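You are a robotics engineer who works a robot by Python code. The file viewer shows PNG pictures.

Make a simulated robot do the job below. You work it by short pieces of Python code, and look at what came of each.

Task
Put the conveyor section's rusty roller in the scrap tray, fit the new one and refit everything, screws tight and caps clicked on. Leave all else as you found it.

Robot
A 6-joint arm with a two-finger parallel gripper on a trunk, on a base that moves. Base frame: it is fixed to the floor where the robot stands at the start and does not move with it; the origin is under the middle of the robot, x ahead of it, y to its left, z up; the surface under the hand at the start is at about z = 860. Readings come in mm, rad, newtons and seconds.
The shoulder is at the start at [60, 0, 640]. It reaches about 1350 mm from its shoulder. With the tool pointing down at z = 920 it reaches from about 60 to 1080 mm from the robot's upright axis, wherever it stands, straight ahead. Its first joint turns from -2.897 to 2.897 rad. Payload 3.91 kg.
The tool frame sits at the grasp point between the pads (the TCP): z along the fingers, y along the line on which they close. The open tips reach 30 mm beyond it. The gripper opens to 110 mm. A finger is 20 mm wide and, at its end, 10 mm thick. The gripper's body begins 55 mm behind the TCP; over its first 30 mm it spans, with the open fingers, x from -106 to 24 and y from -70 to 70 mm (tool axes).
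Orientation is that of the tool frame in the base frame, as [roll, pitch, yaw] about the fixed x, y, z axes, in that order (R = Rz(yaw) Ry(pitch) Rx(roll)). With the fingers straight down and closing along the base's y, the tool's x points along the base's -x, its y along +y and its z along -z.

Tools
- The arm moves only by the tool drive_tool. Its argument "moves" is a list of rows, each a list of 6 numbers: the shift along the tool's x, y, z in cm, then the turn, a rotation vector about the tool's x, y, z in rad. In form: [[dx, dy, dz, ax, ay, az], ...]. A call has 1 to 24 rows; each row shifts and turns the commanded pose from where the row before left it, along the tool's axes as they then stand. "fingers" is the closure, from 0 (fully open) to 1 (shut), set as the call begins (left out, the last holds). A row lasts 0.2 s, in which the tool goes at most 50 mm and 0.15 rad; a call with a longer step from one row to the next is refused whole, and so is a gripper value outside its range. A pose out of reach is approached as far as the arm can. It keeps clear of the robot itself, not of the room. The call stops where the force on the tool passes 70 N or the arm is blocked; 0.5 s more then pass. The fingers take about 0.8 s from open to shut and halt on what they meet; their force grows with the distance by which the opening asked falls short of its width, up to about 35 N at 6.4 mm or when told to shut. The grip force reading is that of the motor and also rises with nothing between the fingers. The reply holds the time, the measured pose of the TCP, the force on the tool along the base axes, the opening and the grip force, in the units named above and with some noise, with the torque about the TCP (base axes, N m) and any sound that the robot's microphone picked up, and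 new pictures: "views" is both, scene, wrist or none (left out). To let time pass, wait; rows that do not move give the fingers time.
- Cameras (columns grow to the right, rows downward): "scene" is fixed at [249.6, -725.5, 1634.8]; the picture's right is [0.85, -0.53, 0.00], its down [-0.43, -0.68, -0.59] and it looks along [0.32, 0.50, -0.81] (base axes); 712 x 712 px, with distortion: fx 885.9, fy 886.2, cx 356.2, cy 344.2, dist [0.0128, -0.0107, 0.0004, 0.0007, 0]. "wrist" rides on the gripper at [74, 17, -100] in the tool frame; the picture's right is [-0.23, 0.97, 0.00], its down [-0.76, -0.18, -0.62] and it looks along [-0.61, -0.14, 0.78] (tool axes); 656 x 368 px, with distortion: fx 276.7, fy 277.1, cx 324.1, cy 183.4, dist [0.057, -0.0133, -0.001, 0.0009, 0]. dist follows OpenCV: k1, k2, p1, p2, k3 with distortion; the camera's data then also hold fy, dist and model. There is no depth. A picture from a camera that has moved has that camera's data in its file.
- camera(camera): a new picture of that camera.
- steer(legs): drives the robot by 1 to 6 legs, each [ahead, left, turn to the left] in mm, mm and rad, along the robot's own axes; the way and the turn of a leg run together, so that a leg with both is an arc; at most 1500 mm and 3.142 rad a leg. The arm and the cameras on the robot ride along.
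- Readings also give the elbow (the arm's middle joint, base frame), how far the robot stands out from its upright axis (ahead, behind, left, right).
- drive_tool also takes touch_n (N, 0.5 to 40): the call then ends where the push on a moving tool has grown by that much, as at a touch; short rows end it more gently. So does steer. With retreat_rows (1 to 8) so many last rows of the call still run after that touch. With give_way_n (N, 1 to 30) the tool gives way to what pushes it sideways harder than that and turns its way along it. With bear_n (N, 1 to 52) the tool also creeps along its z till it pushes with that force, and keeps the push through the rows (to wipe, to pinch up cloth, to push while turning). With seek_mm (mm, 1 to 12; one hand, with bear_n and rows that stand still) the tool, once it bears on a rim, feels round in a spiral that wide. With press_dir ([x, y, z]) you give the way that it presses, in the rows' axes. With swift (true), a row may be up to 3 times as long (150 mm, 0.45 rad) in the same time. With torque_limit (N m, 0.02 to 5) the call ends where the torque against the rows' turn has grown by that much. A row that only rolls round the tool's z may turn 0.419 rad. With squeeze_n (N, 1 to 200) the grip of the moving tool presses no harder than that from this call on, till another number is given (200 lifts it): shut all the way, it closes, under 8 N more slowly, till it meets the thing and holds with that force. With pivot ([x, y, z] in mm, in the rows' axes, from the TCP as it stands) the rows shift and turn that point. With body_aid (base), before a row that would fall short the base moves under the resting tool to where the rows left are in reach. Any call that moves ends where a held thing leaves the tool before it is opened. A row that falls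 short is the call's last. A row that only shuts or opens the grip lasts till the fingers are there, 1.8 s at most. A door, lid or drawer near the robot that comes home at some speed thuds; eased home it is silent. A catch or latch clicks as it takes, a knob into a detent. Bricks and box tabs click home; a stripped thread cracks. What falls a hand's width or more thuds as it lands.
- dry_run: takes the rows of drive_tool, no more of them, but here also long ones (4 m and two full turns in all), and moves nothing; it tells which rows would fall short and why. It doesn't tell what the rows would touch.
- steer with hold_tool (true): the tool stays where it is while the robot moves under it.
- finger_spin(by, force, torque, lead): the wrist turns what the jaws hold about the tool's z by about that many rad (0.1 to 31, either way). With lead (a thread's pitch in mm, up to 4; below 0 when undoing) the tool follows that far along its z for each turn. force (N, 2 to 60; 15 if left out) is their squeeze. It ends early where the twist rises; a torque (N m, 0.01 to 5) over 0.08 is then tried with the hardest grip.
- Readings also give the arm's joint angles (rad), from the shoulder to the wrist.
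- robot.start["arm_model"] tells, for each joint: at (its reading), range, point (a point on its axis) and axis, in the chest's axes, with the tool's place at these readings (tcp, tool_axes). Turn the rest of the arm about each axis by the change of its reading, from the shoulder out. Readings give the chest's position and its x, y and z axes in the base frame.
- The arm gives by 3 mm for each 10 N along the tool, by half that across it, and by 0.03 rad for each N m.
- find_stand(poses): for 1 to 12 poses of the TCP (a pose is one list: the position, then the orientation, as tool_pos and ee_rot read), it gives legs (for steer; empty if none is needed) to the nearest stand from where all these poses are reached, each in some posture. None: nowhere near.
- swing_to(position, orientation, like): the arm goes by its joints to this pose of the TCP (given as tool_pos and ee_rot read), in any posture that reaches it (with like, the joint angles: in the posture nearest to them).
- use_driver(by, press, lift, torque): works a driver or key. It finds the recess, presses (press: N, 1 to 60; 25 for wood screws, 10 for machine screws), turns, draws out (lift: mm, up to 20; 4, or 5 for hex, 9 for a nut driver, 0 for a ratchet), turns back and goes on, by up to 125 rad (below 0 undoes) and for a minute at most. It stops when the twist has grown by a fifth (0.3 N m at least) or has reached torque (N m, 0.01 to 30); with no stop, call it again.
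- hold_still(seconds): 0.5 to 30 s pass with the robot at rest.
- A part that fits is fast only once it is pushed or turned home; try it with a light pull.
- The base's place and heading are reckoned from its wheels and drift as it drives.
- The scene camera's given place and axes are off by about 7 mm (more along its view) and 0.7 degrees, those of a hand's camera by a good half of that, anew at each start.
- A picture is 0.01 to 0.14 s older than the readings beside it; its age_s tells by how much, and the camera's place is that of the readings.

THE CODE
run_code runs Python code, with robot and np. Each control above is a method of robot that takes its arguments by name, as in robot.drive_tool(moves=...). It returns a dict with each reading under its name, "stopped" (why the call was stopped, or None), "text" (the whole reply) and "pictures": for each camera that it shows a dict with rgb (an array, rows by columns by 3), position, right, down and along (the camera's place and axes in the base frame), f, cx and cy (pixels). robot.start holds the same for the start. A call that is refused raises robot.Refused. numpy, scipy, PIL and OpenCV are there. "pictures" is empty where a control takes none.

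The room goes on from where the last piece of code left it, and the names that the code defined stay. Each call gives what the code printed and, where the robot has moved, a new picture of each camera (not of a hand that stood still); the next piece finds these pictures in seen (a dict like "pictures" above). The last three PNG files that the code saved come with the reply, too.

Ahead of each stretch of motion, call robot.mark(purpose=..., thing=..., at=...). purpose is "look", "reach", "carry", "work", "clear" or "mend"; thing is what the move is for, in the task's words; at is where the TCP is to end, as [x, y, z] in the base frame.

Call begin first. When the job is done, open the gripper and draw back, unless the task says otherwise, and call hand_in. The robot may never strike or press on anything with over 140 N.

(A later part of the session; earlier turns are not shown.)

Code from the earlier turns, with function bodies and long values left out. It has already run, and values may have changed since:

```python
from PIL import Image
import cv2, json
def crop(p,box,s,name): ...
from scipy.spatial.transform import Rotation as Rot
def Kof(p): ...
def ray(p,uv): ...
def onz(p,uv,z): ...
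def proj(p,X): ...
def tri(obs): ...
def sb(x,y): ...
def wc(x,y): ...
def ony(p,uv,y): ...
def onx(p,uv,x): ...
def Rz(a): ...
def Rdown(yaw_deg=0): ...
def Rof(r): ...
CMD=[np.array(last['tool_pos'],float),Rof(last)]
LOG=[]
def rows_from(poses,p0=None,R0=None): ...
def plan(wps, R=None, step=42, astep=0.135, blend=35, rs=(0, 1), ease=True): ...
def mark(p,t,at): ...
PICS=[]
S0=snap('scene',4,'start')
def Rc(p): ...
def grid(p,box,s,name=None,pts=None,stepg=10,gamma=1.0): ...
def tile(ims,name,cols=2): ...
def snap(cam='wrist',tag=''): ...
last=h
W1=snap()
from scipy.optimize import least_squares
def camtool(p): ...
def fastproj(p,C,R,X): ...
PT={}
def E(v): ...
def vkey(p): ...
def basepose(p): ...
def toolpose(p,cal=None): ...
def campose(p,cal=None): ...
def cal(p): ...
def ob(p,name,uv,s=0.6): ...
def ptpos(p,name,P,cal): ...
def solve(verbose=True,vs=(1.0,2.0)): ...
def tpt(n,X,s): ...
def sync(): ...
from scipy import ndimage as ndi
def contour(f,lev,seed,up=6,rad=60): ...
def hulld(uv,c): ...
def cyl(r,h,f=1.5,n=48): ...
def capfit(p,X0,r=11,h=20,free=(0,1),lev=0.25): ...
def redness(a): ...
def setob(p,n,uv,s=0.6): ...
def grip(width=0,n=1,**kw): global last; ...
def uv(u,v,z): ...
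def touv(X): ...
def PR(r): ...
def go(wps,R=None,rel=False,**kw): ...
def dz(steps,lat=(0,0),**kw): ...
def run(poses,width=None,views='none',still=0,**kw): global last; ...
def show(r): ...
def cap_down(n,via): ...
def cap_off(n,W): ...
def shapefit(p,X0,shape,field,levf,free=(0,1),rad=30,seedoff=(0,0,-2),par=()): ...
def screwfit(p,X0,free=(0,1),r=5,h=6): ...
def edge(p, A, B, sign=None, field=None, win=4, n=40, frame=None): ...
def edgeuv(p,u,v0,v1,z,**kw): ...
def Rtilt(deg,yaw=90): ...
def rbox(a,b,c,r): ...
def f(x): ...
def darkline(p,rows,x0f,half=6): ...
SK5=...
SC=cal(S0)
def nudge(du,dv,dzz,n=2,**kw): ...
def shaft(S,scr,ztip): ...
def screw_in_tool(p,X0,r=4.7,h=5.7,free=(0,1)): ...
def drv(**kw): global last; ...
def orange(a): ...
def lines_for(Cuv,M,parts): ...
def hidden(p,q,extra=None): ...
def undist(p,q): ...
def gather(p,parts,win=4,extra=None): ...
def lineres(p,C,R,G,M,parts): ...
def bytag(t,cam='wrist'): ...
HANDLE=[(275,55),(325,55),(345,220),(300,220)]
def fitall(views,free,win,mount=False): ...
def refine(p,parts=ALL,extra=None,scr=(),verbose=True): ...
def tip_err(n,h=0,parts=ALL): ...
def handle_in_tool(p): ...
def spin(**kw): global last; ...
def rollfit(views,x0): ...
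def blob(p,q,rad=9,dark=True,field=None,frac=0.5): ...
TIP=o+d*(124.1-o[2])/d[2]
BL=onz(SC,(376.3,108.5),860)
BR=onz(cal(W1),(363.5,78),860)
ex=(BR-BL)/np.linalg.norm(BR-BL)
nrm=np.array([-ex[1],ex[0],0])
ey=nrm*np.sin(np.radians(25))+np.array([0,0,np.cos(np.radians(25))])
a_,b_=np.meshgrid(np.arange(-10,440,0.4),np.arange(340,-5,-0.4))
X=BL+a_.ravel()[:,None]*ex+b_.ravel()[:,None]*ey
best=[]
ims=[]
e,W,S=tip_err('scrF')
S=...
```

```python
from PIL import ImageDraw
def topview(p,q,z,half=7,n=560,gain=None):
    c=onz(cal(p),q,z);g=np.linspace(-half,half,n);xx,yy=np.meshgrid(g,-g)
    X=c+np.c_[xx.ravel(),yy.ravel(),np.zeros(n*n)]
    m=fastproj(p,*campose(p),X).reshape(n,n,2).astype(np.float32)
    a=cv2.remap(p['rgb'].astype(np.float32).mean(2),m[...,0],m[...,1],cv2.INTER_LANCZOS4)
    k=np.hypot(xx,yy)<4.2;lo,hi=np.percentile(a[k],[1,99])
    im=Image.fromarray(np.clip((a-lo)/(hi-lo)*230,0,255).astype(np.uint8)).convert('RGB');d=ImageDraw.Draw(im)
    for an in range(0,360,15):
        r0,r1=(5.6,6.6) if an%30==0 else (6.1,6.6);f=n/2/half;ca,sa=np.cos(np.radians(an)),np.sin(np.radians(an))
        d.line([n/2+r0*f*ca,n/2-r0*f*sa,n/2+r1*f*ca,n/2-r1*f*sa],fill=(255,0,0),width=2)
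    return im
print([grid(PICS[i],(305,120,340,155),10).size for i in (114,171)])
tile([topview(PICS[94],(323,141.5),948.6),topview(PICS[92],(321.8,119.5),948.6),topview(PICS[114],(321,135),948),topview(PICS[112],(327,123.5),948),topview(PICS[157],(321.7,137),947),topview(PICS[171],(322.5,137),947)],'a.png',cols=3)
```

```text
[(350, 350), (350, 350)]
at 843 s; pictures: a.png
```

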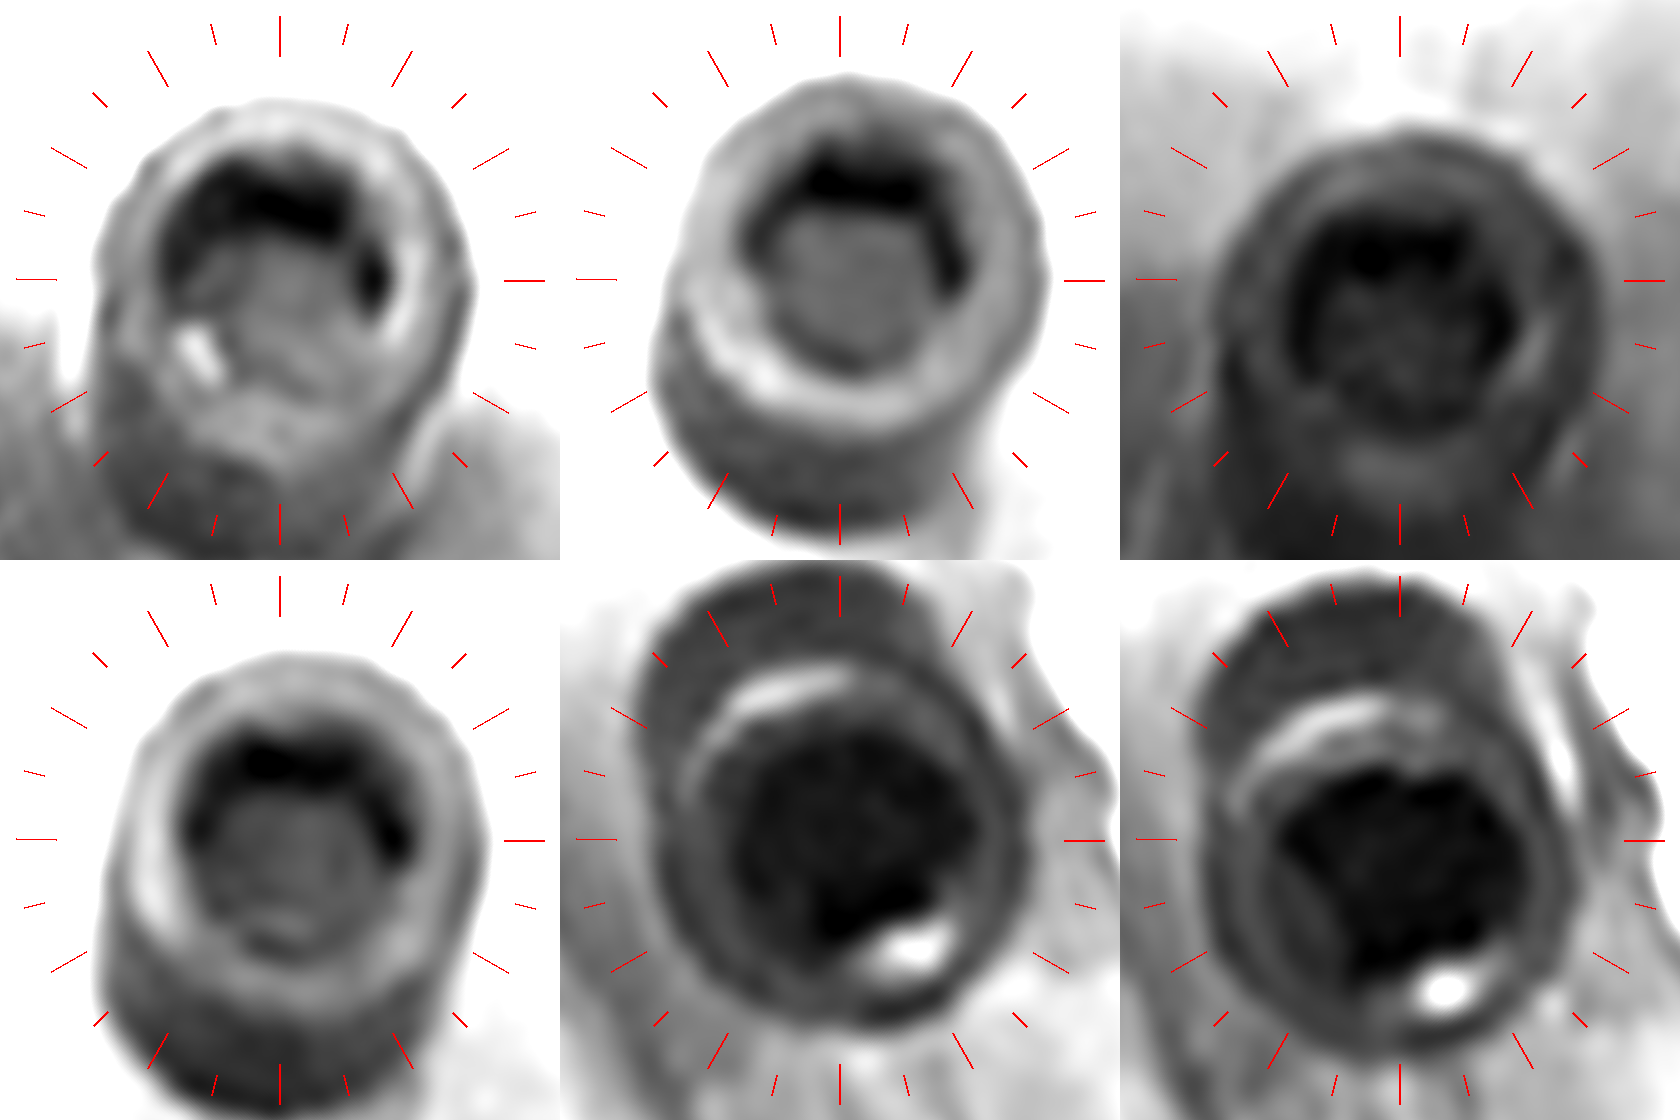

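```python
W=snap();t,Rm=refine(W,extra=HANDLE)
Rt=Rdown(33);goal=PT['scrF']+[0,0,12]-Rt@TIP
mark('mend','far screw',goal)
p=CMD[0].copy();R=CMD[1].copy();dR=Rot.from_matrix(Rt@Rm.T).as_rotvec()
r=run([(p+(goal-t)*np.array([k*k,k*k,k]),E(dR*k)@R) for k in (.4,.8,1)])
W=snap();S=snap('scene');t,Rm=refine(W,extra=HANDLE)
tile([grid(S,(478,205,512,247),20,pts=proj(SC,[t+Rm@TIP,PT['scrF']]),stepg=5),grid(W,(300,55,342,97),20,stepg=5,pts=proj(cal(W),[PT['scrF']]))],'a.png')
print(proj(SC,t+Rm@TIP),touv(t+Rm@TIP),Rm[:,2]*1000)
```

```text
refine [ 0.61  0.96  0.16  3.07  0.61 -4.19] {'Fui': (48, -0.4), 'Fuo': (45, 0.2), 'r11': (5, -0.2), 'r20': (7, 0.0), 'r21': (13, -0.0), 'r30': (16, -0.0), 'r31': (21, 0.1)}
t 843.7 pos [ 707.2 -258.1 1085.2] uv [122.97   2.12] err [-1.3   2.3   2.23] rot [ 0.1 -1.3 -5.5] F [-0.8, -0.1, -0.4] T [-0.06, 0.01, 0.02] w 14.9 g 34.9
  refine [ 0.22 -0.49 -1.29 -0.32  0.15 -0.57] {'Fui': (48, -0.4), 'Fuo': (43, 0.2), 'r11': (5, 0.1), 'r20': (8, 0.0), 'r21': (14, -0.0), 'r30': (17, -0.0), 'r31': (22, 0.0)}
[491.34 225.64] [123.28   0.23 959.81] [   1.8    -3.34 -999.99]
at 844 s; pictures: scene, wrist, a.png
```

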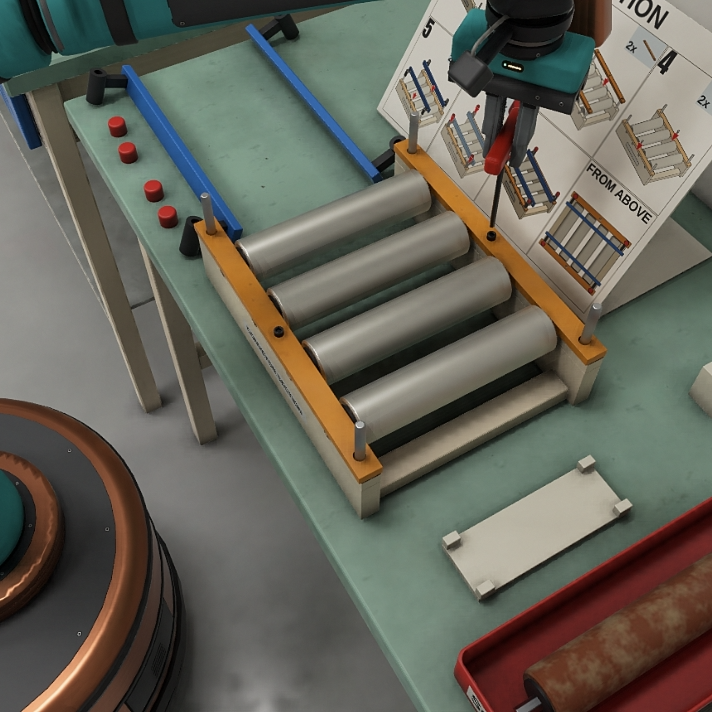

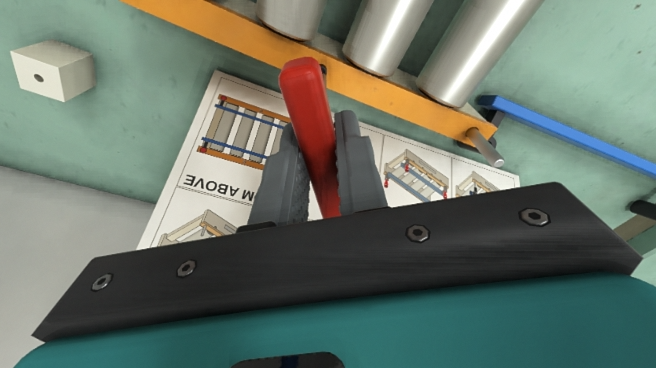

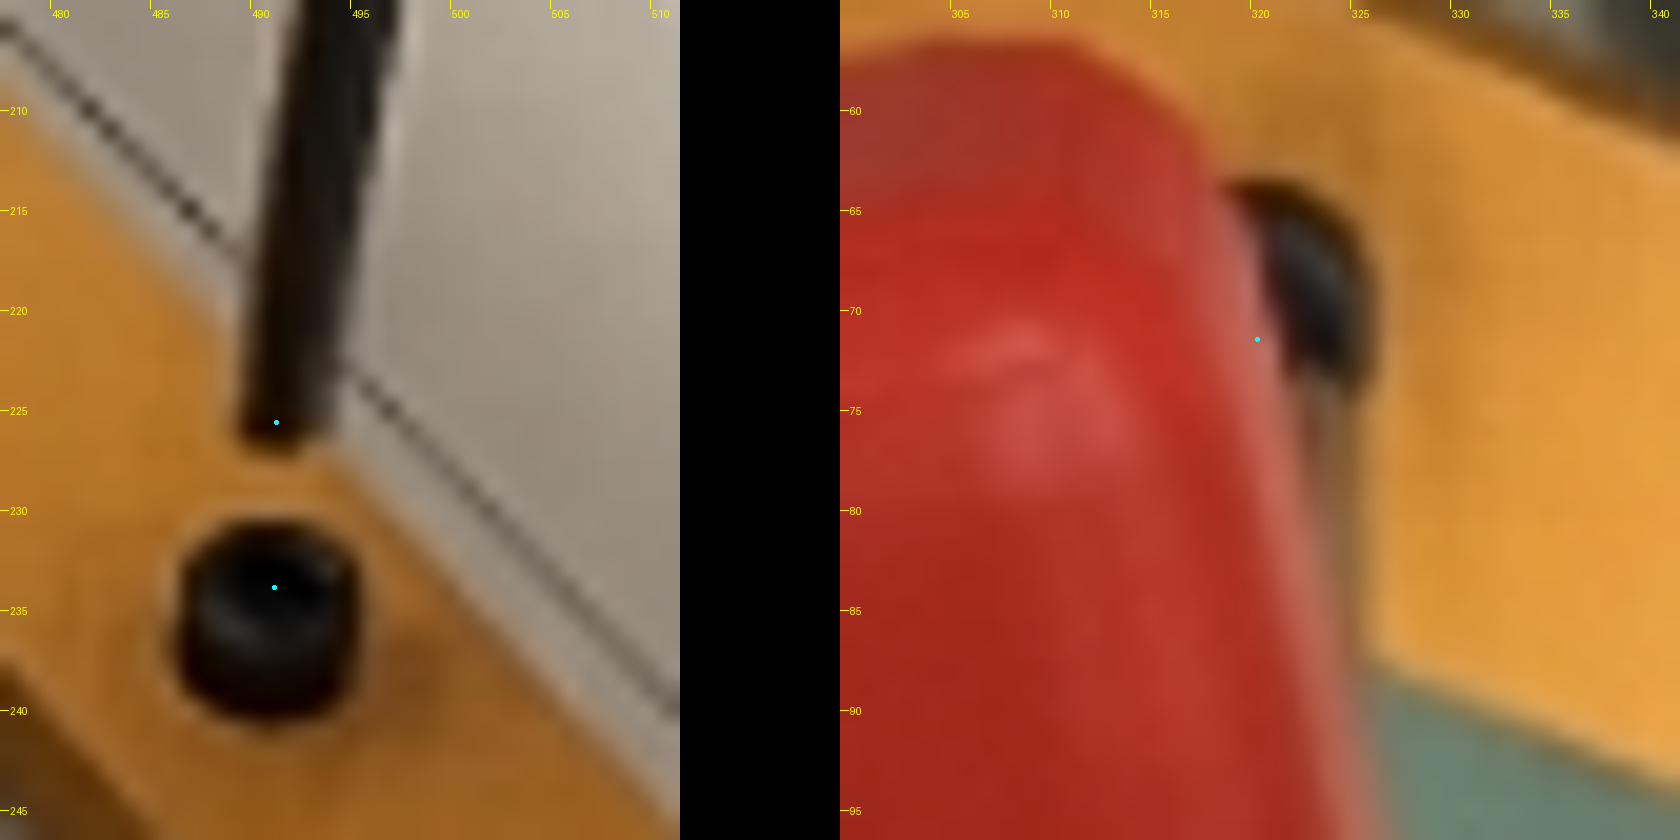

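```python
o,d=ray(SC,(491.85,225.6));o=Rm.T@(o-t);d=Rm.T@d
for L in (123,124,125): print(o+d*(L-o[2])/d[2])
TIP=o+d*(124.1-o[2])/d[2];print(TIP)
def aim(n,h,yaw,k=3):
    W=snap();t,Rm=refine(W,extra=HANDLE,verbose=False)
    Rt=Rdown(yaw);goal=PT[n]+[0,0,h]-Rt@TIP
    p=CMD[0].copy();R=CMD[1].copy();dR=Rot.from_matrix(Rt@Rm.T).as_rotvec()
    return run([(p+(goal-t)*f,E(dR*f)@R) for f in {2:(.6,1),3:(.45,.85,1),4:(.35,.7,.92,1)}[k]])
aim('scrF',3,30)
e,W,S=tip_err('scrF');print(shaft(S,PT['scrF'],945))
```

```text
[  1.48  -1.42 123.  ]
[  0.53  -1.21 124.  ]
[ -0.42  -0.99 125.  ]
[  0.43  -1.19 124.1 ]
t 844.9 pos [ 710.5 -259.2 1072.6] uv [126.3    1.14] err [ 0.72  1.81 -0.6 ] rot [-2.8  2.1 -7.1] F [0.0, 0.7, -1.0] T [0.01, 0.03, 0.03] w 14.9 g 35.1
screw minus tip (u,v,z) [-1.23  0.74 -1.92] corr [-0.06 -0.62  0.45  1.22  1.1  -1.21] tool z [  -4.27   -1.29 -999.99]
[0.7 0.7 0.8 0.8 0.5 0.9 0.7]
at 845 s; pictures: scene, wrist
```

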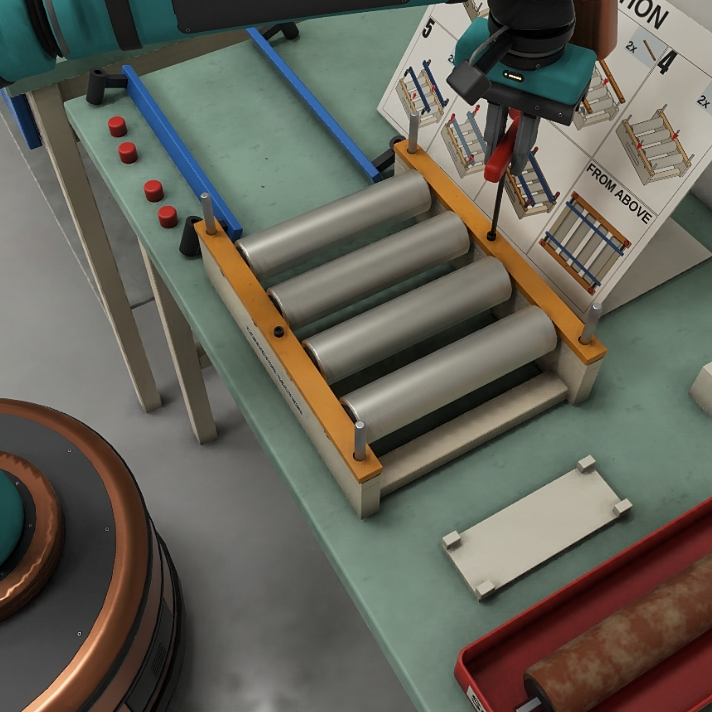

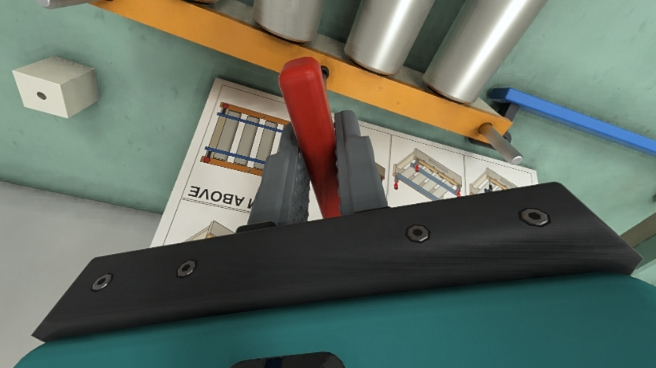

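```python
mark('work','far screw',CMD[0]+[0,0,-5])
r=dz([-0.2,-0.8,-1,-1,-1,-1,-1,-1],lat=(-0.85,0.6),touch_n=4)
e,W,S=tip_err('scrF');print(shaft(S,PT['scrF'],940))
t,Rm=toolpose(W)
tile([grid(S,(478,205,512,247),20,pts=proj(SC,[t+Rm@TIP,PT['scrF']]),stepg=5),grid(W,(300,55,342,97),20,stepg=5,pts=proj(cal(W),[PT['scrF']]))],'a.png')
```

```text
t 846.6 pos [ 708.7 -256.2 1072.5] uv [124.4    4.07] err [-0.23  4.21  0.  ] rot [-12.2   2.4  -9. ] F [-0.2, -1.9, 1.1] T [-0.25, 0.0, -0.01] w 14.9 g 35.3
   > stopped in row 6: the force on the tool changed by as much as was asked; the commanded pose now lies on the row's line, as far along as the tool got
screw minus tip (u,v,z) [ 0.09 -0.09 -1.48] corr [ 0.4  -1.35  0.08 -0.59  0.35  1.32] tool z [  -3.87  -12.52 -999.91]
[-0.9 -0.8 -1.  -1.1 -0.8 -0.7 -0.2]
at 847 s; pictures: scene, wrist, a.png
```

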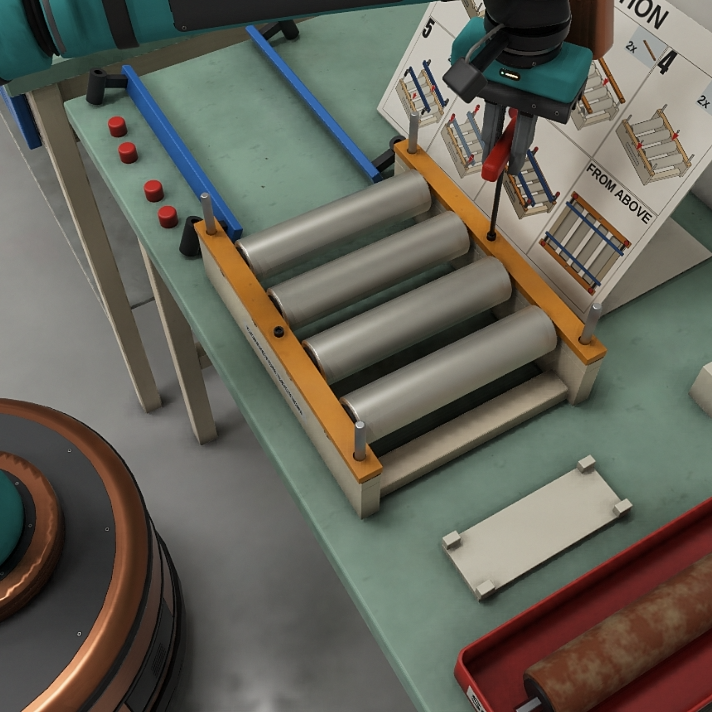

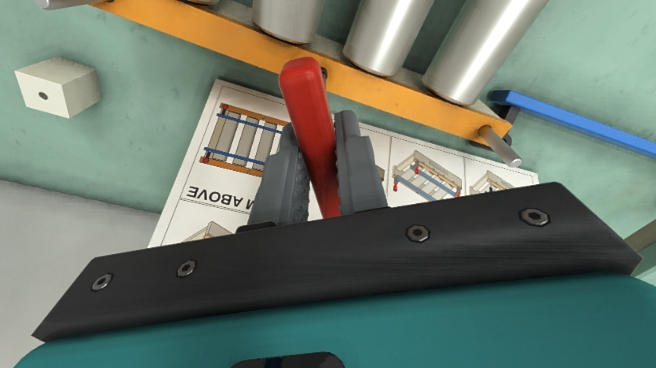

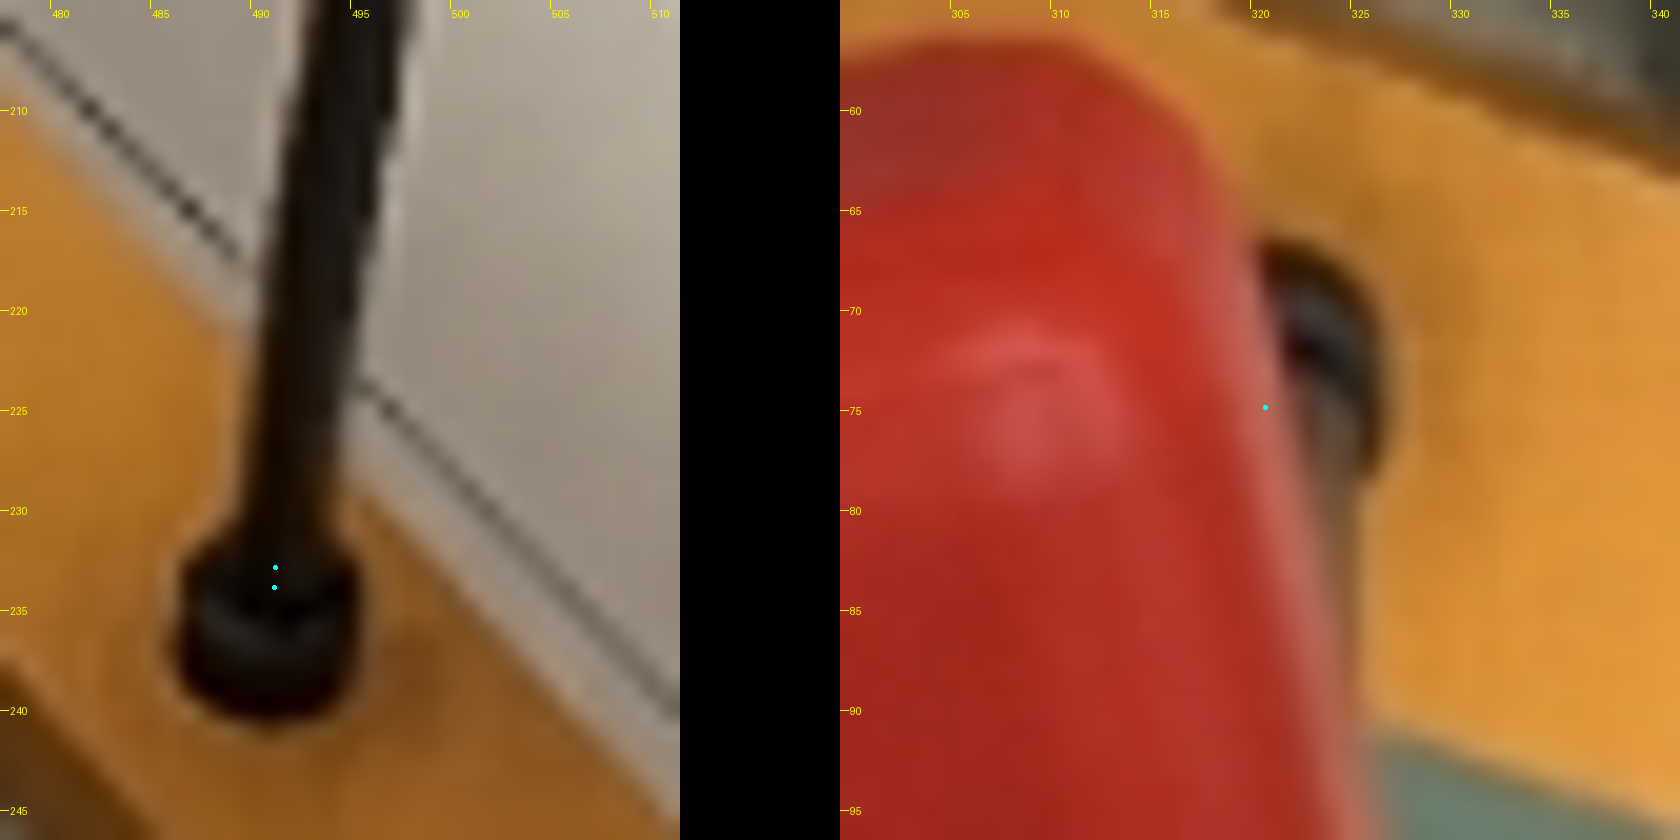

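```python
def twist(step,n,first=None,**kw):
    global last
    rows=[[0,0,0,0,0,step] for i in range(n)]
    if first is not None: rows[0][:3]=list(CMD[1].T@np.array(first,float)/10)
    y0=np.degrees(np.arctan2(-Rof(last)[1,0],-Rof(last)[0,0]))
    r=robot.drive_tool(moves=rows,pivot=[float(x) for x in TIP],**kw);last=r;LOG.append(r)
    CMD[0],CMD[1]=PR(r);show(r);Rm=Rof(r)
    print('yaw',y0,'->',np.degrees(np.arctan2(-Rm[1,0],-Rm[0,0])),'tool z',Rm[:,2]*1000);return r
r=twist(0.05,24,first=(0,-1.3,0),bear_n=6,torque_limit=0.45)
e,W,S=tip_err('scrF')
```

```text
t 854.1 pos [ 710.2 -260.8 1068.6] uv [126.06  -0.47] err [0. 0. 0.] rot [0. 0. 0.] F [-0.1, -0.7, -1.9] T [0.01, 0.03, 0.07] w 15.0 g 34.9
   > stopped in row 20: the torque grew by the amount asked; the commanded pose is now the measured one
yaw 29.82776189621124 -> -21.806352764379707 tool z [  -7.39    5.75 -999.96]
screw minus tip (u,v,z) [0.29 0.61 1.58] corr [ 0.24  0.17  0.95 -1.47  0.59 -1.03] tool z [  -7.97    4.29 -999.96]
at 854 s; pictures: scene, wrist
```

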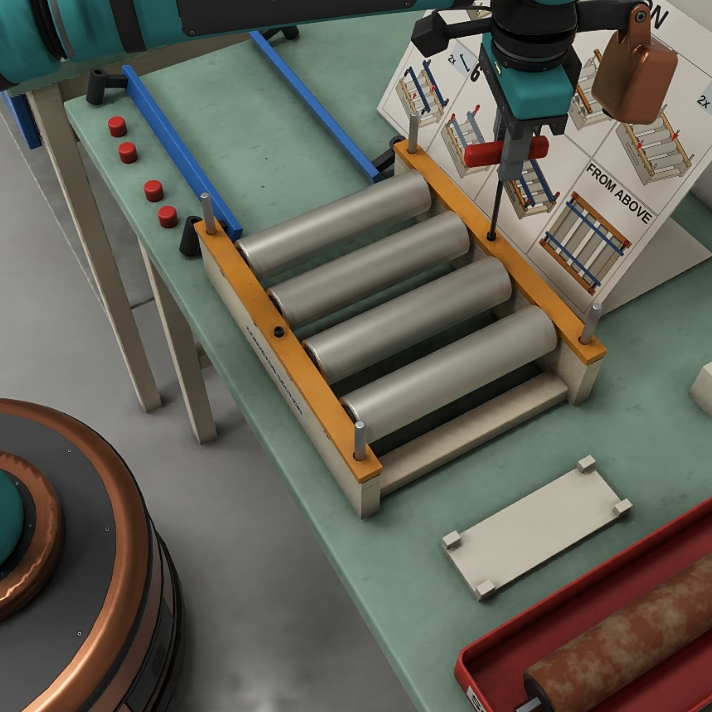

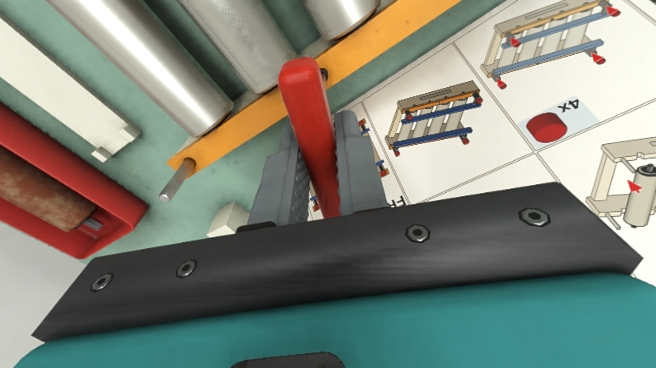

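```python
r=twist(0.02,14,bear_n=9,torque_limit=0.85)
e,W,S=tip_err('scrF')
```

```text
t 857.7 pos [ 709.4 -261.2 1068.9] uv [125.28  -0.9 ] err [0. 0. 0.] rot [0. 0. 0.] F [-0.4, -2.9, 8.0] T [0.03, 0.11, 0.6] w 15.0 g 34.9
yaw -21.806352764379707 -> -36.98973433534653 tool z [  -7.55    4.94 -999.96]
screw minus tip (u,v,z) [0.32 0.82 1.22] corr [ 1.    0.19  1.   -1.3  -1.42  0.89] tool z [  -6.13    3.63 -999.97]
at 858 s; pictures: scene, wrist
```

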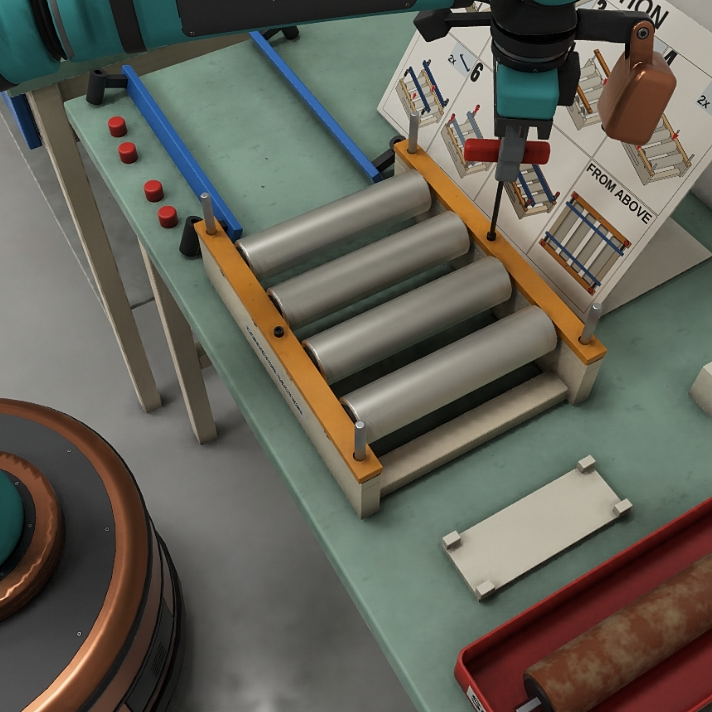

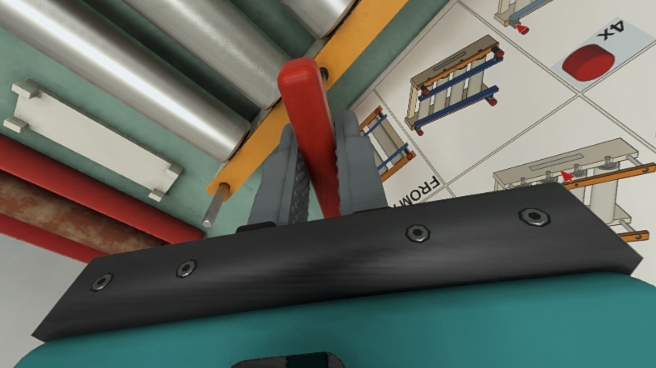

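```python
def align(ref,img,box,mask=None):
    x0,y0,x1,y1=box;A=ndi.gaussian_filter(ref['rgb'].astype(float)[...,0],0.7);B=ndi.gaussian_filter(img['rgb'].astype(float)[...,0],0.7)
    yy,xx=np.mgrid[y0:y1,x0:x1];m=np.ones(xx.shape,bool) if mask is None else mask(xx,yy);xx,yy=xx[m],yy[m]
    Bs=ndi.spline_filter(B[y0-8:y1+8,x0-8:x1+8],3)
    def f(x): return ndi.map_coordinates(Bs,[yy-y0+8+x[1],xx-x0+8+x[0]],order=3,prefilter=False)*(x[2]+x[4]*(xx-xx.mean())+x[5]*(yy-yy.mean()))+x[3]-A[yy,xx]
    s=least_squares(f,[0,0,1,0,0,0],loss='soft_l1',f_scale=3,diff_step=None);return s.x[:2],np.std(s.fun)
scs=[p for p in PICS if p['cam']=='scene']
for nm,(cx,cy),refbox in(('far',(491.2,233.9),(345,500,385,522)),('near',(278.3,329.7),(345,500,385,522))):
    print(nm)
    for p in scs:
        a,sa=align(S0,p,(int(cx)-8,int(cy)-7,int(cx)+9,int(cy)+2),lambda x,y:(np.hypot(x-cx,(y-cy)*1.3)<7)&(np.hypot(x-cx,(y-cy)*1.3)>3.2))
        b,sb_=align(S0,p,refbox)
        if sa<4 and np.abs(a).max()<1.5: print(p['id'],p['tag'],np.round(a,3).tolist(),round(sa,1),np.round(b,3).tolist(),round(sb_,1))
```

```text
far
1 start [0.0, 0.0] 0.0 [0.0, 0.0] 0.0
3  [0.023, -0.071] 1.3 [0.01, 0.189] 1.5
5  [0.026, -0.072] 1.5 [0.019, 0.149] 1.2
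8  [0.022, -0.063] 1.4 [0.03, 0.159] 1.2
10  [0.005, -0.03] 1.3 [-0.005, 0.003] 0.6
28  [0.039, -0.062] 1.3 [0.01, 0.025] 0.9
31 railN gripped [0.031, -0.069] 1.4 [0.01, 0.014] 0.7
33 railN up [0.027, -0.069] 1.4 [-0.015, -0.008] 0.7
35 railN free [0.031, -0.065] 1.4 [-0.027, 0.022] 0.8
37  [0.007, -0.045] 1.5 [-0.043, -0.06] 1.1
39 railN touch [0.011, -0.034] 1.4 [-0.029, -0.068] 1.1
41 railN put [0.007, -0.037] 1.4 [-0.031, -0.066] 1.0
43  [0.018, -0.005] 1.5 [-0.038, -0.075] 1.1
46 railF gripped [0.014, -0.038] 1.5 [-0.039, -0.061] 1.1
52  [0.02, -0.064] 2.3 [-0.031, -0.086] 1.1
54 railF touch [0.026, -0.072] 2.1 [-0.032, -0.061] 1.1
56 railF put [0.029, -0.068] 2.3 [-0.047, -0.072] 1.2
58  [0.031, -0.085] 1.9 [-0.037, 0.07] 0.9
63 key over F [0.049, -0.038] 1.6 [-0.039, -0.085] 1.1
79  [0.259, -1.417] 2.9 [-0.039, 0.145] 1.9
81  [0.267, -1.42] 2.9 [-0.035, 0.157] 2.0
83  [0.252, -1.418] 2.9 [-0.031, 0.149] 2.0
85  [0.267, -1.417] 2.8 [-0.031, 0.196] 2.0
86  [0.258, -1.424] 2.8 [-0.016, 0.074] 1.4
160  [0.022, -0.053] 2.2 [-0.013, -0.026] 1.7
163 stripN over [0.032, -0.09] 2.1 [-0.011, 0.156] 1.4
165  [0.027, -0.096] 2.0 [-0.0, 0.148] 1.4
167  [0.03, -0.089] 2.2 [0.002, 0.097] 1.3
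170  [0.027, -0.086] 2.0 [-0.008, 0.094] 1.3
172  [0.032, -0.093] 2.0 [0.003, 0.111] 1.2
174  [0.023, -0.077] 2.2 [-0.006, 0.132] 1.0
178  [0.029, -0.057] 1.9 [0.015, 0.036] 1.5
187  [0.022, -0.05] 1.9 [0.004, 0.024] 1.5
near
1 start [0.0, 0.0] 0.0 [0.0, 0.0] 0.0
3  [-0.022, -0.003] 1.5 [0.01, 0.189] 1.5
5  [-0.037, 0.019] 1.3 [0.019, 0.149] 1.2
8  [-0.019, -0.002] 1.4 [0.03, 0.159] 1.2
10  [-0.008, -0.008] 1.3 [-0.005, 0.003] 0.6
28  [-0.04, 0.039] 1.4 [0.01, 0.025] 0.9
31 railN gripped [-0.018, 0.049] 1.7 [0.01, 0.014] 0.7
33 railN up [-0.028, -0.032] 1.7 [-0.015, -0.008] 0.7
35 railN free [-0.017, 0.016] 2.0 [-0.027, 0.022] 0.8
37  [-0.022, -0.044] 1.7 [-0.043, -0.06] 1.1
39 railN touch [-0.009, -0.039] 2.1 [-0.029, -0.068] 1.1
41 railN put [-0.007, -0.037] 1.9 [-0.031, -0.066] 1.0
43  [-0.019, -0.026] 1.3 [-0.038, -0.075] 1.1
46 railF gripped [-0.014, -0.031] 1.3 [-0.039, -0.061] 1.1
48 railF up [-0.001, -0.022] 1.5 [-0.034, -0.055] 1.1
50 railF free [0.0, -0.026] 1.6 [-0.026, -0.054] 1.0
52  [-0.009, -0.037] 2.0 [-0.031, -0.086] 1.1
54 railF touch [-0.019, -0.045] 1.9 [-0.032, -0.061] 1.1
56 railF put [-0.025, -0.042] 1.9 [-0.047, -0.072] 1.2
58  [-0.029, -0.008] 3.3 [-0.037, 0.07] 0.9
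63 key over F [-0.026, -0.036] 1.8 [-0.039, -0.085] 1.1
65  [-0.004, -0.041] 1.8 [-0.037, -0.086] 1.2
67  [-0.012, -0.045] 1.7 [-0.029, -0.067] 1.1
68  [-0.023, -0.033] 1.6 [-0.026, -0.075] 1.1
71  [-0.025, -0.04] 1.7 [-0.028, -0.078] 1.1
73  [-0.023, -0.032] 1.8 [-0.037, -0.069] 1.2
75  [-0.013, -0.031] 1.6 [-0.026, -0.076] 1.2
76  [-0.017, -0.014] 1.6 [-0.032, -0.062] 1.1
79  [-0.011, -0.075] 2.4 [-0.039, 0.145] 1.9
93  [-0.17, -0.88] 2.2 [-0.031, -0.089] 1.1
95  [-0.166, -0.92] 1.9 [-0.044, -0.095] 1.1
97  [-0.166, -0.921] 2.1 [-0.036, -0.093] 1.2
99  [-0.156, -0.908] 2.0 [-0.03, -0.049] 1.1
102 stripF gripped [-0.147, -0.906] 1.9 [-0.03, -0.083] 1.2
104  [-0.136, -0.912] 2.0 [-0.033, -0.081] 1.2
106 stripF up [-0.127, -0.932] 2.0 [-0.042, -0.066] 1.1
108 stripF free [-0.136, -0.961] 1.9 [-0.039, -0.084] 1.1
110 stripF touch [-0.143, -0.915] 1.9 [-0.05, -0.088] 1.2
113  [-0.095, -0.868] 3.1 [-0.022, -0.01] 1.2
174  [-0.046, 0.035] 2.2 [-0.006, 0.132] 1.0
178  [-0.071, 0.041] 1.2 [0.015, 0.036] 1.5
180  [-0.052, 0.029] 1.3 [0.006, 0.026] 1.5
182  [-0.046, 0.027] 1.3 [0.001, 0.025] 1.6
183  [-0.074, 0.06] 1.1 [0.021, 0.02] 1.6
187  [-0.041, 0.034] 1.3 [0.004, 0.024] 1.5
190  [-0.045, 0.037] 1.4 [0.004, 0.033] 1.6
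192  [-0.054, 0.035] 1.3 [0.017, 0.038] 1.5
194  [-0.049, 0.037] 1.3 [-0.002, 0.018] 1.5
196  [-0.063, 0.038] 1.3 [0.004, 0.021] 1.5
at 858 s; pictures: none, as the robot has not moved
```

```python
cx,cy=491.2,233.9
def prof(p):
    a=p['rgb'].astype(float).mean(2);return a[233:243,489:493].mean(1)
for p in scs:
    if p['id'] in (1,3,63,65,67,71,160,174,178,180,182,183,187,190,192,194,196) or p['id']>196: print(p['id'],np.round(prof(p),1).tolist())
tile([grid(p,(481,224,501,244),22,gamma=0.6,stepg=5) for p in (SK5,PICS[178],PICS[192],scs[-1])],'a.png',cols=4)
```

```text
1 [4.3, 7.5, 16.9, 26.7, 17.6, 6.6, 4.6, 6.8, 42.8, 56.8]
3 [3.5, 9.2, 22.2, 37.3, 26.2, 9.3, 7.2, 11.6, 65.0, 85.5]
63 [5.3, 8.6, 20.4, 32.8, 25.3, 11.5, 8.1, 13.2, 73.6, 91.8]
65 [5.9, 3.9, 12.1, 26.7, 24.2, 12.0, 7.8, 12.3, 67.8, 88.0]
67 [5.0, 3.9, 7.3, 25.7, 24.3, 10.9, 7.8, 11.9, 67.7, 85.7]
71 [3.4, 6.8, 12.7, 25.5, 21.3, 10.4, 7.8, 11.8, 60.4, 79.2]
160 [4.4, 11.3, 24.6, 41.5, 31.5, 12.8, 9.5, 15.3, 84.0, 107.2]
174 [3.7, 10.0, 23.5, 39.0, 29.1, 11.9, 8.8, 13.9, 77.4, 101.0]
178 [4.0, 8.6, 19.6, 32.2, 25.3, 11.4, 8.1, 13.3, 71.4, 91.8]
180 [1.4, 4.8, 13.0, 30.0, 25.2, 12.3, 8.0, 12.4, 66.6, 86.8]
182 [4.2, 3.4, 8.3, 26.7, 25.5, 11.3, 8.1, 12.2, 66.8, 87.2]
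183 [1.4, 4.1, 10.4, 23.2, 22.8, 11.8, 7.8, 12.0, 65.2, 83.9]
187 [2.9, 7.3, 17.9, 31.1, 23.9, 11.4, 7.8, 11.7, 64.0, 82.8]
190 [6.3, 3.5, 8.9, 23.9, 23.2, 11.2, 8.2, 11.4, 63.2, 82.2]
192 [12.5, 9.8, 7.8, 22.8, 22.6, 11.2, 7.3, 10.8, 62.2, 80.7]
194 [25.7, 20.6, 16.8, 27.7, 23.8, 11.2, 7.9, 11.2, 63.8, 86.3]
196 [17.6, 15.5, 12.2, 23.5, 22.2, 11.7, 7.2, 11.1, 60.2, 81.6]
at 858 s; pictures: a.png
```

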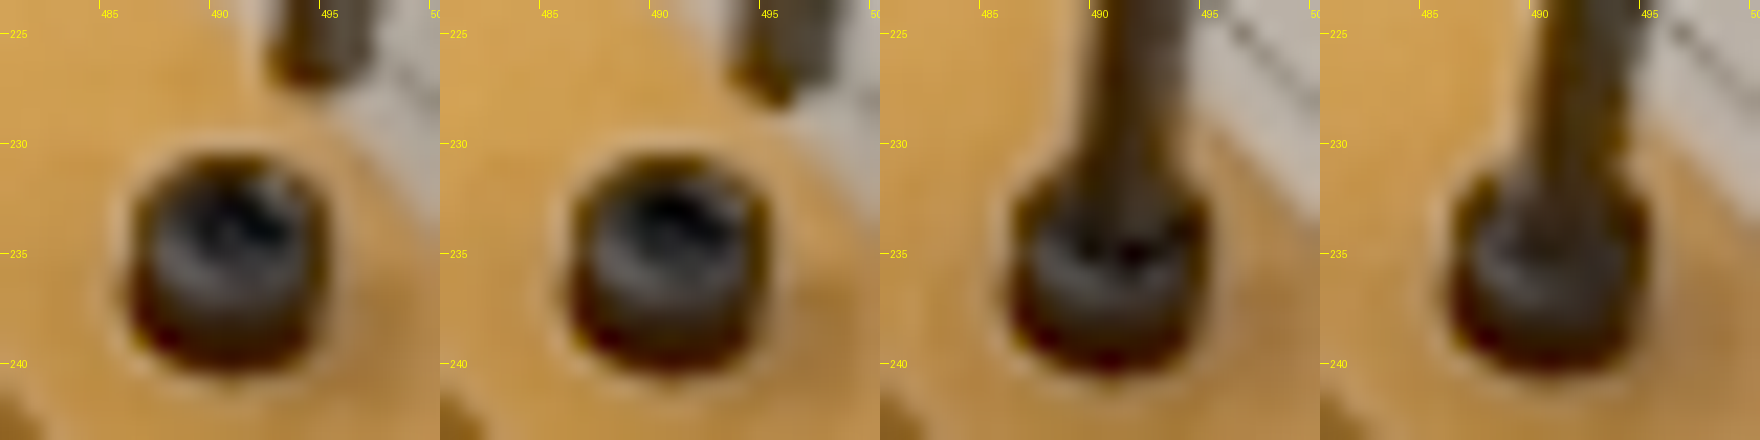

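```python
r=twist(0.03,17,bear_n=9,torque_limit=0.6)
```

```text
t 861.5 pos [ 710.5 -262.7 1068.8] uv [126.43  -2.36] err [0. 0. 0.] rot [0. 0. 0.] F [-3.3, -2.1, 10.4] T [-0.06, -0.02, 0.93] w 16.1 g 35.2
yaw -36.98973433534653 -> -65.35114519432227 tool z [  -3.46    6.11 -999.98]
at 862 s; pictures: scene, wrist
```

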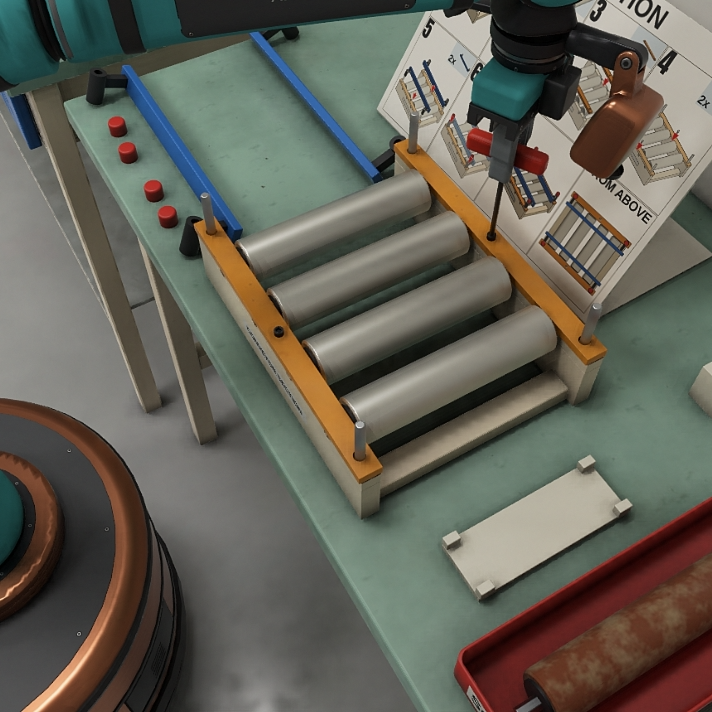

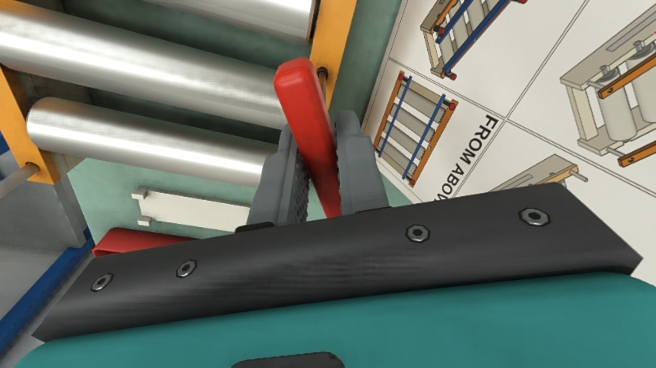

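```python
mark('clear','far screw',CMD[0]+[0,0,15])
p=CMD[0].copy();R=CMD[1].copy()
r=run([(p+[-0.5,-0.3,z],R@E([0,0,-a])) for z,a in((-1.5,0.01),(-0.5,0.055),(1,0.07),(4,0.07),(9,0.07),(15,0.07))])
Rn=Rdown(33);tgt=PT['scrN']+[0,0,13]-Rn@TIP
mark('carry','hex key',tgt)
r=go([CMD[0]+[0,0,12],tgt+[0,0,12],tgt],Rn,blend=14,step=30,astep=0.148,rs=(0.02,0.95))
W=snap();S=snap('scene');t,Rm=refine(W,extra=HANDLE)
tile([grid(S,(260,300,296,342),20,pts=proj(SC,[t+Rm@TIP,PT['scrN']]),stepg=5),grid(W,(300,55,342,97),20,stepg=5,pts=proj(cal(W),[PT['scrN']]))],'a.png')
print(proj(SC,t+Rm@TIP),touv(t+Rm@TIP),Rm[:,2]*1000)
print(align(S0,S,(483,226,500,235),lambda x,y:(np.hypot(x-491.2,(y-233.9)*1.3)<7)&(np.hypot(x-491.2,(y-233.9)*1.3)>3.2)))
```

```text
t 863.2 pos [ 710.4 -262.5 1068.8] uv [126.32  -2.16] err [  0.4   0.5 -15. ] rot [ -3.9   3.  -24. ] F [0.4, -0.9, -29.5] T [0.04, -0.08, 0.27] w 15.3 g 35.1
t 867.2 pos [ 461.9 -240.6 1080.6] uv [-122.8    10.92] err [ 2.73  9.36 -3.57] rot [ -2.2   4.6 -33.4] F [0.0, 0.6, 1.0] T [-0.03, -0.03, 0.03] w 14.8 g 35.3
  refine [ 0.48 -0.47 -0.01  1.07 -3.15 -1.45] {'Nui': (46, 0.3), 'Nuo': (47, -1.4), 'Fui': (15, -0.3), 'Fuo': (8, -0.1), 'r00': (60, 0.8), 'r01': (60, -0.3), 'r10': (60, -0.0), 'r30': (6, -0.1), 'r31': (21, 0.2)}
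[275.87 316.31] [-122.19    9.11  956.49] [   -1.44    -1.   -1000.  ]
(array([ 0.04, -0.06]), np.float64(2.24616342714534))
at 867 s; pictures: scene, wrist, a.png
```

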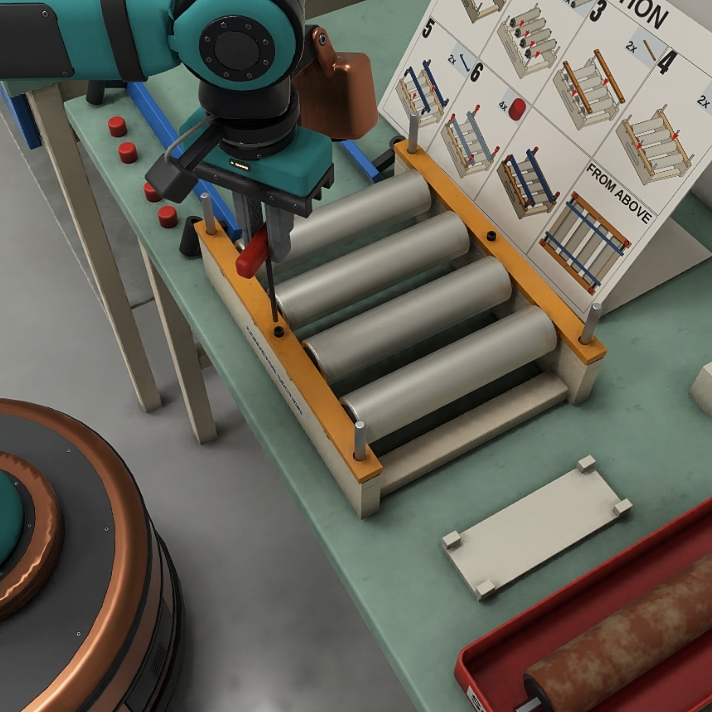

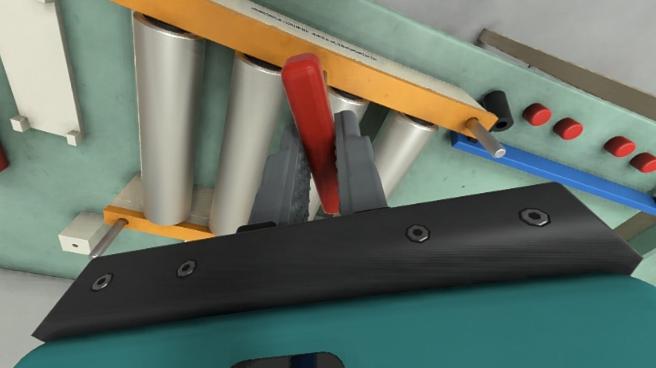

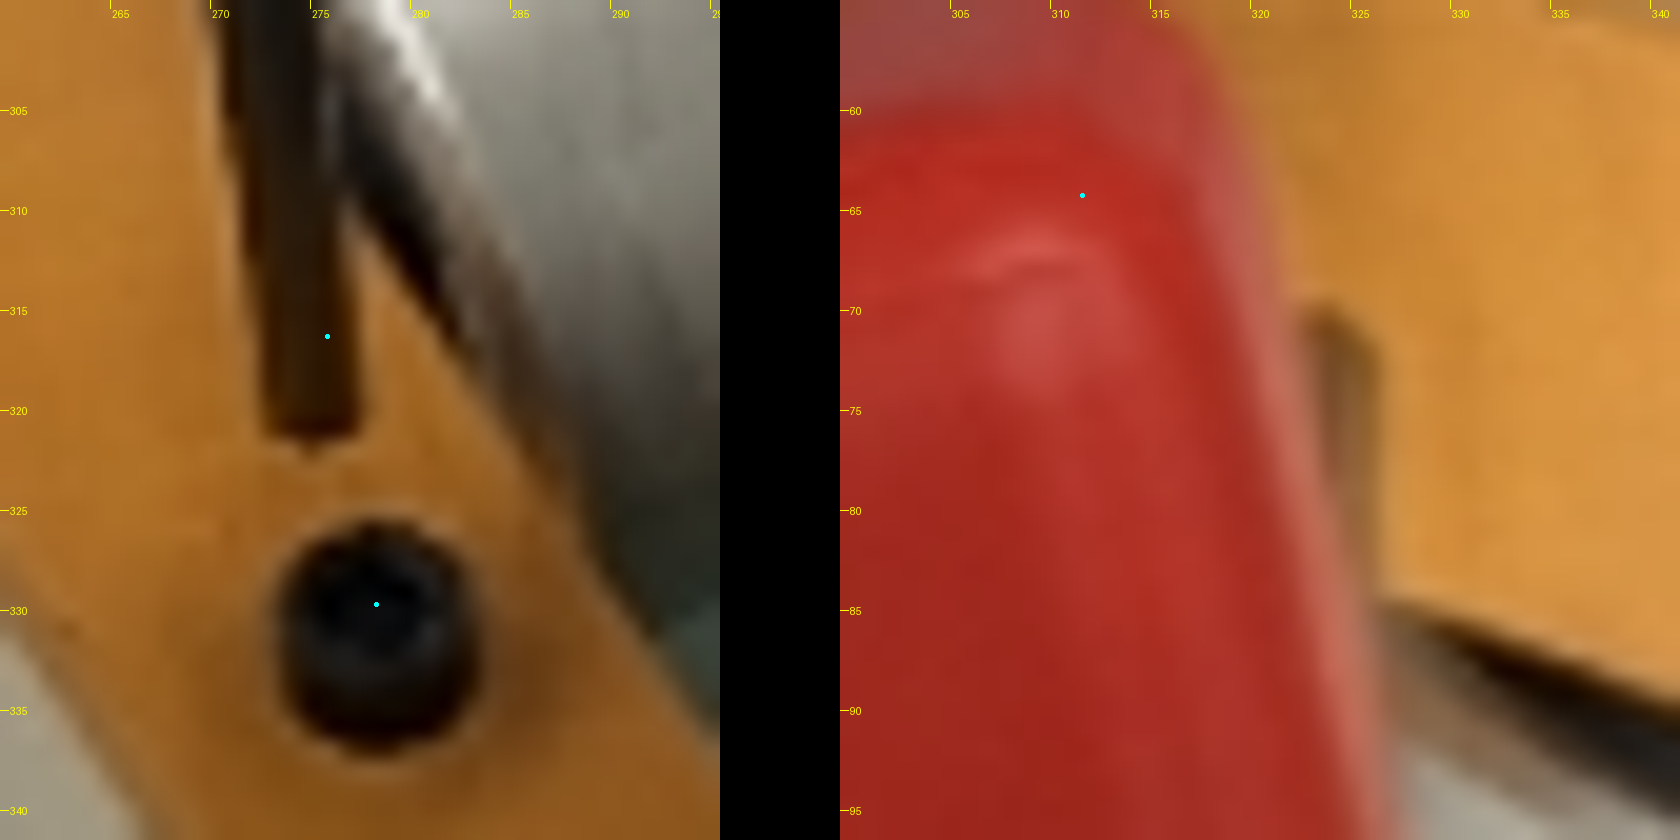

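```python
import inspect
W=snap();S=snap('scene')
t,Rm=refine(W,extra=HANDLE)
print(t,Rm[:,2]*1000,last['tool_pos'])
CW=cal(W);CS=cal(S)
def tipX(T): return t+Rm@np.array(T)
a=grid(W,(290,40,360,110),10,pts=[proj(CW,tipX((0.43,0.3,128.5))),proj(CW,PT['scrN'])])
b=grid(S,(245,285,315,355),10,pts=[proj(CS,tipX((0.43,0.3,128.5))),proj(CS,PT['scrN'])])
tile([a,b],'a.png')
a=grid(W,(290,40,360,110),10);b=grid(S,(245,285,315,355),10)
tile([a,b],'b.png')
Image.fromarray(S['rgb']).save('c.png')
```

```text
refine [ 0.49 -0.44  0.02  0.92 -3.04 -1.51] {'Nui': (46, 0.3), 'Nuo': (47, -1.4), 'Fui': (15, -0.3), 'Fuo': (8, -0.1), 'r00': (60, 0.8), 'r01': (60, -0.3), 'r10': (60, 0.0), 'r30': (6, -0.1), 'r31': (21, 0.2)}
[ 462.39 -241.04 1080.62] [   -1.55    -1.15 -1000.  ] [461.9, -240.6, 1080.6]
at 867 s; pictures: a.png, b.png, c.png
```

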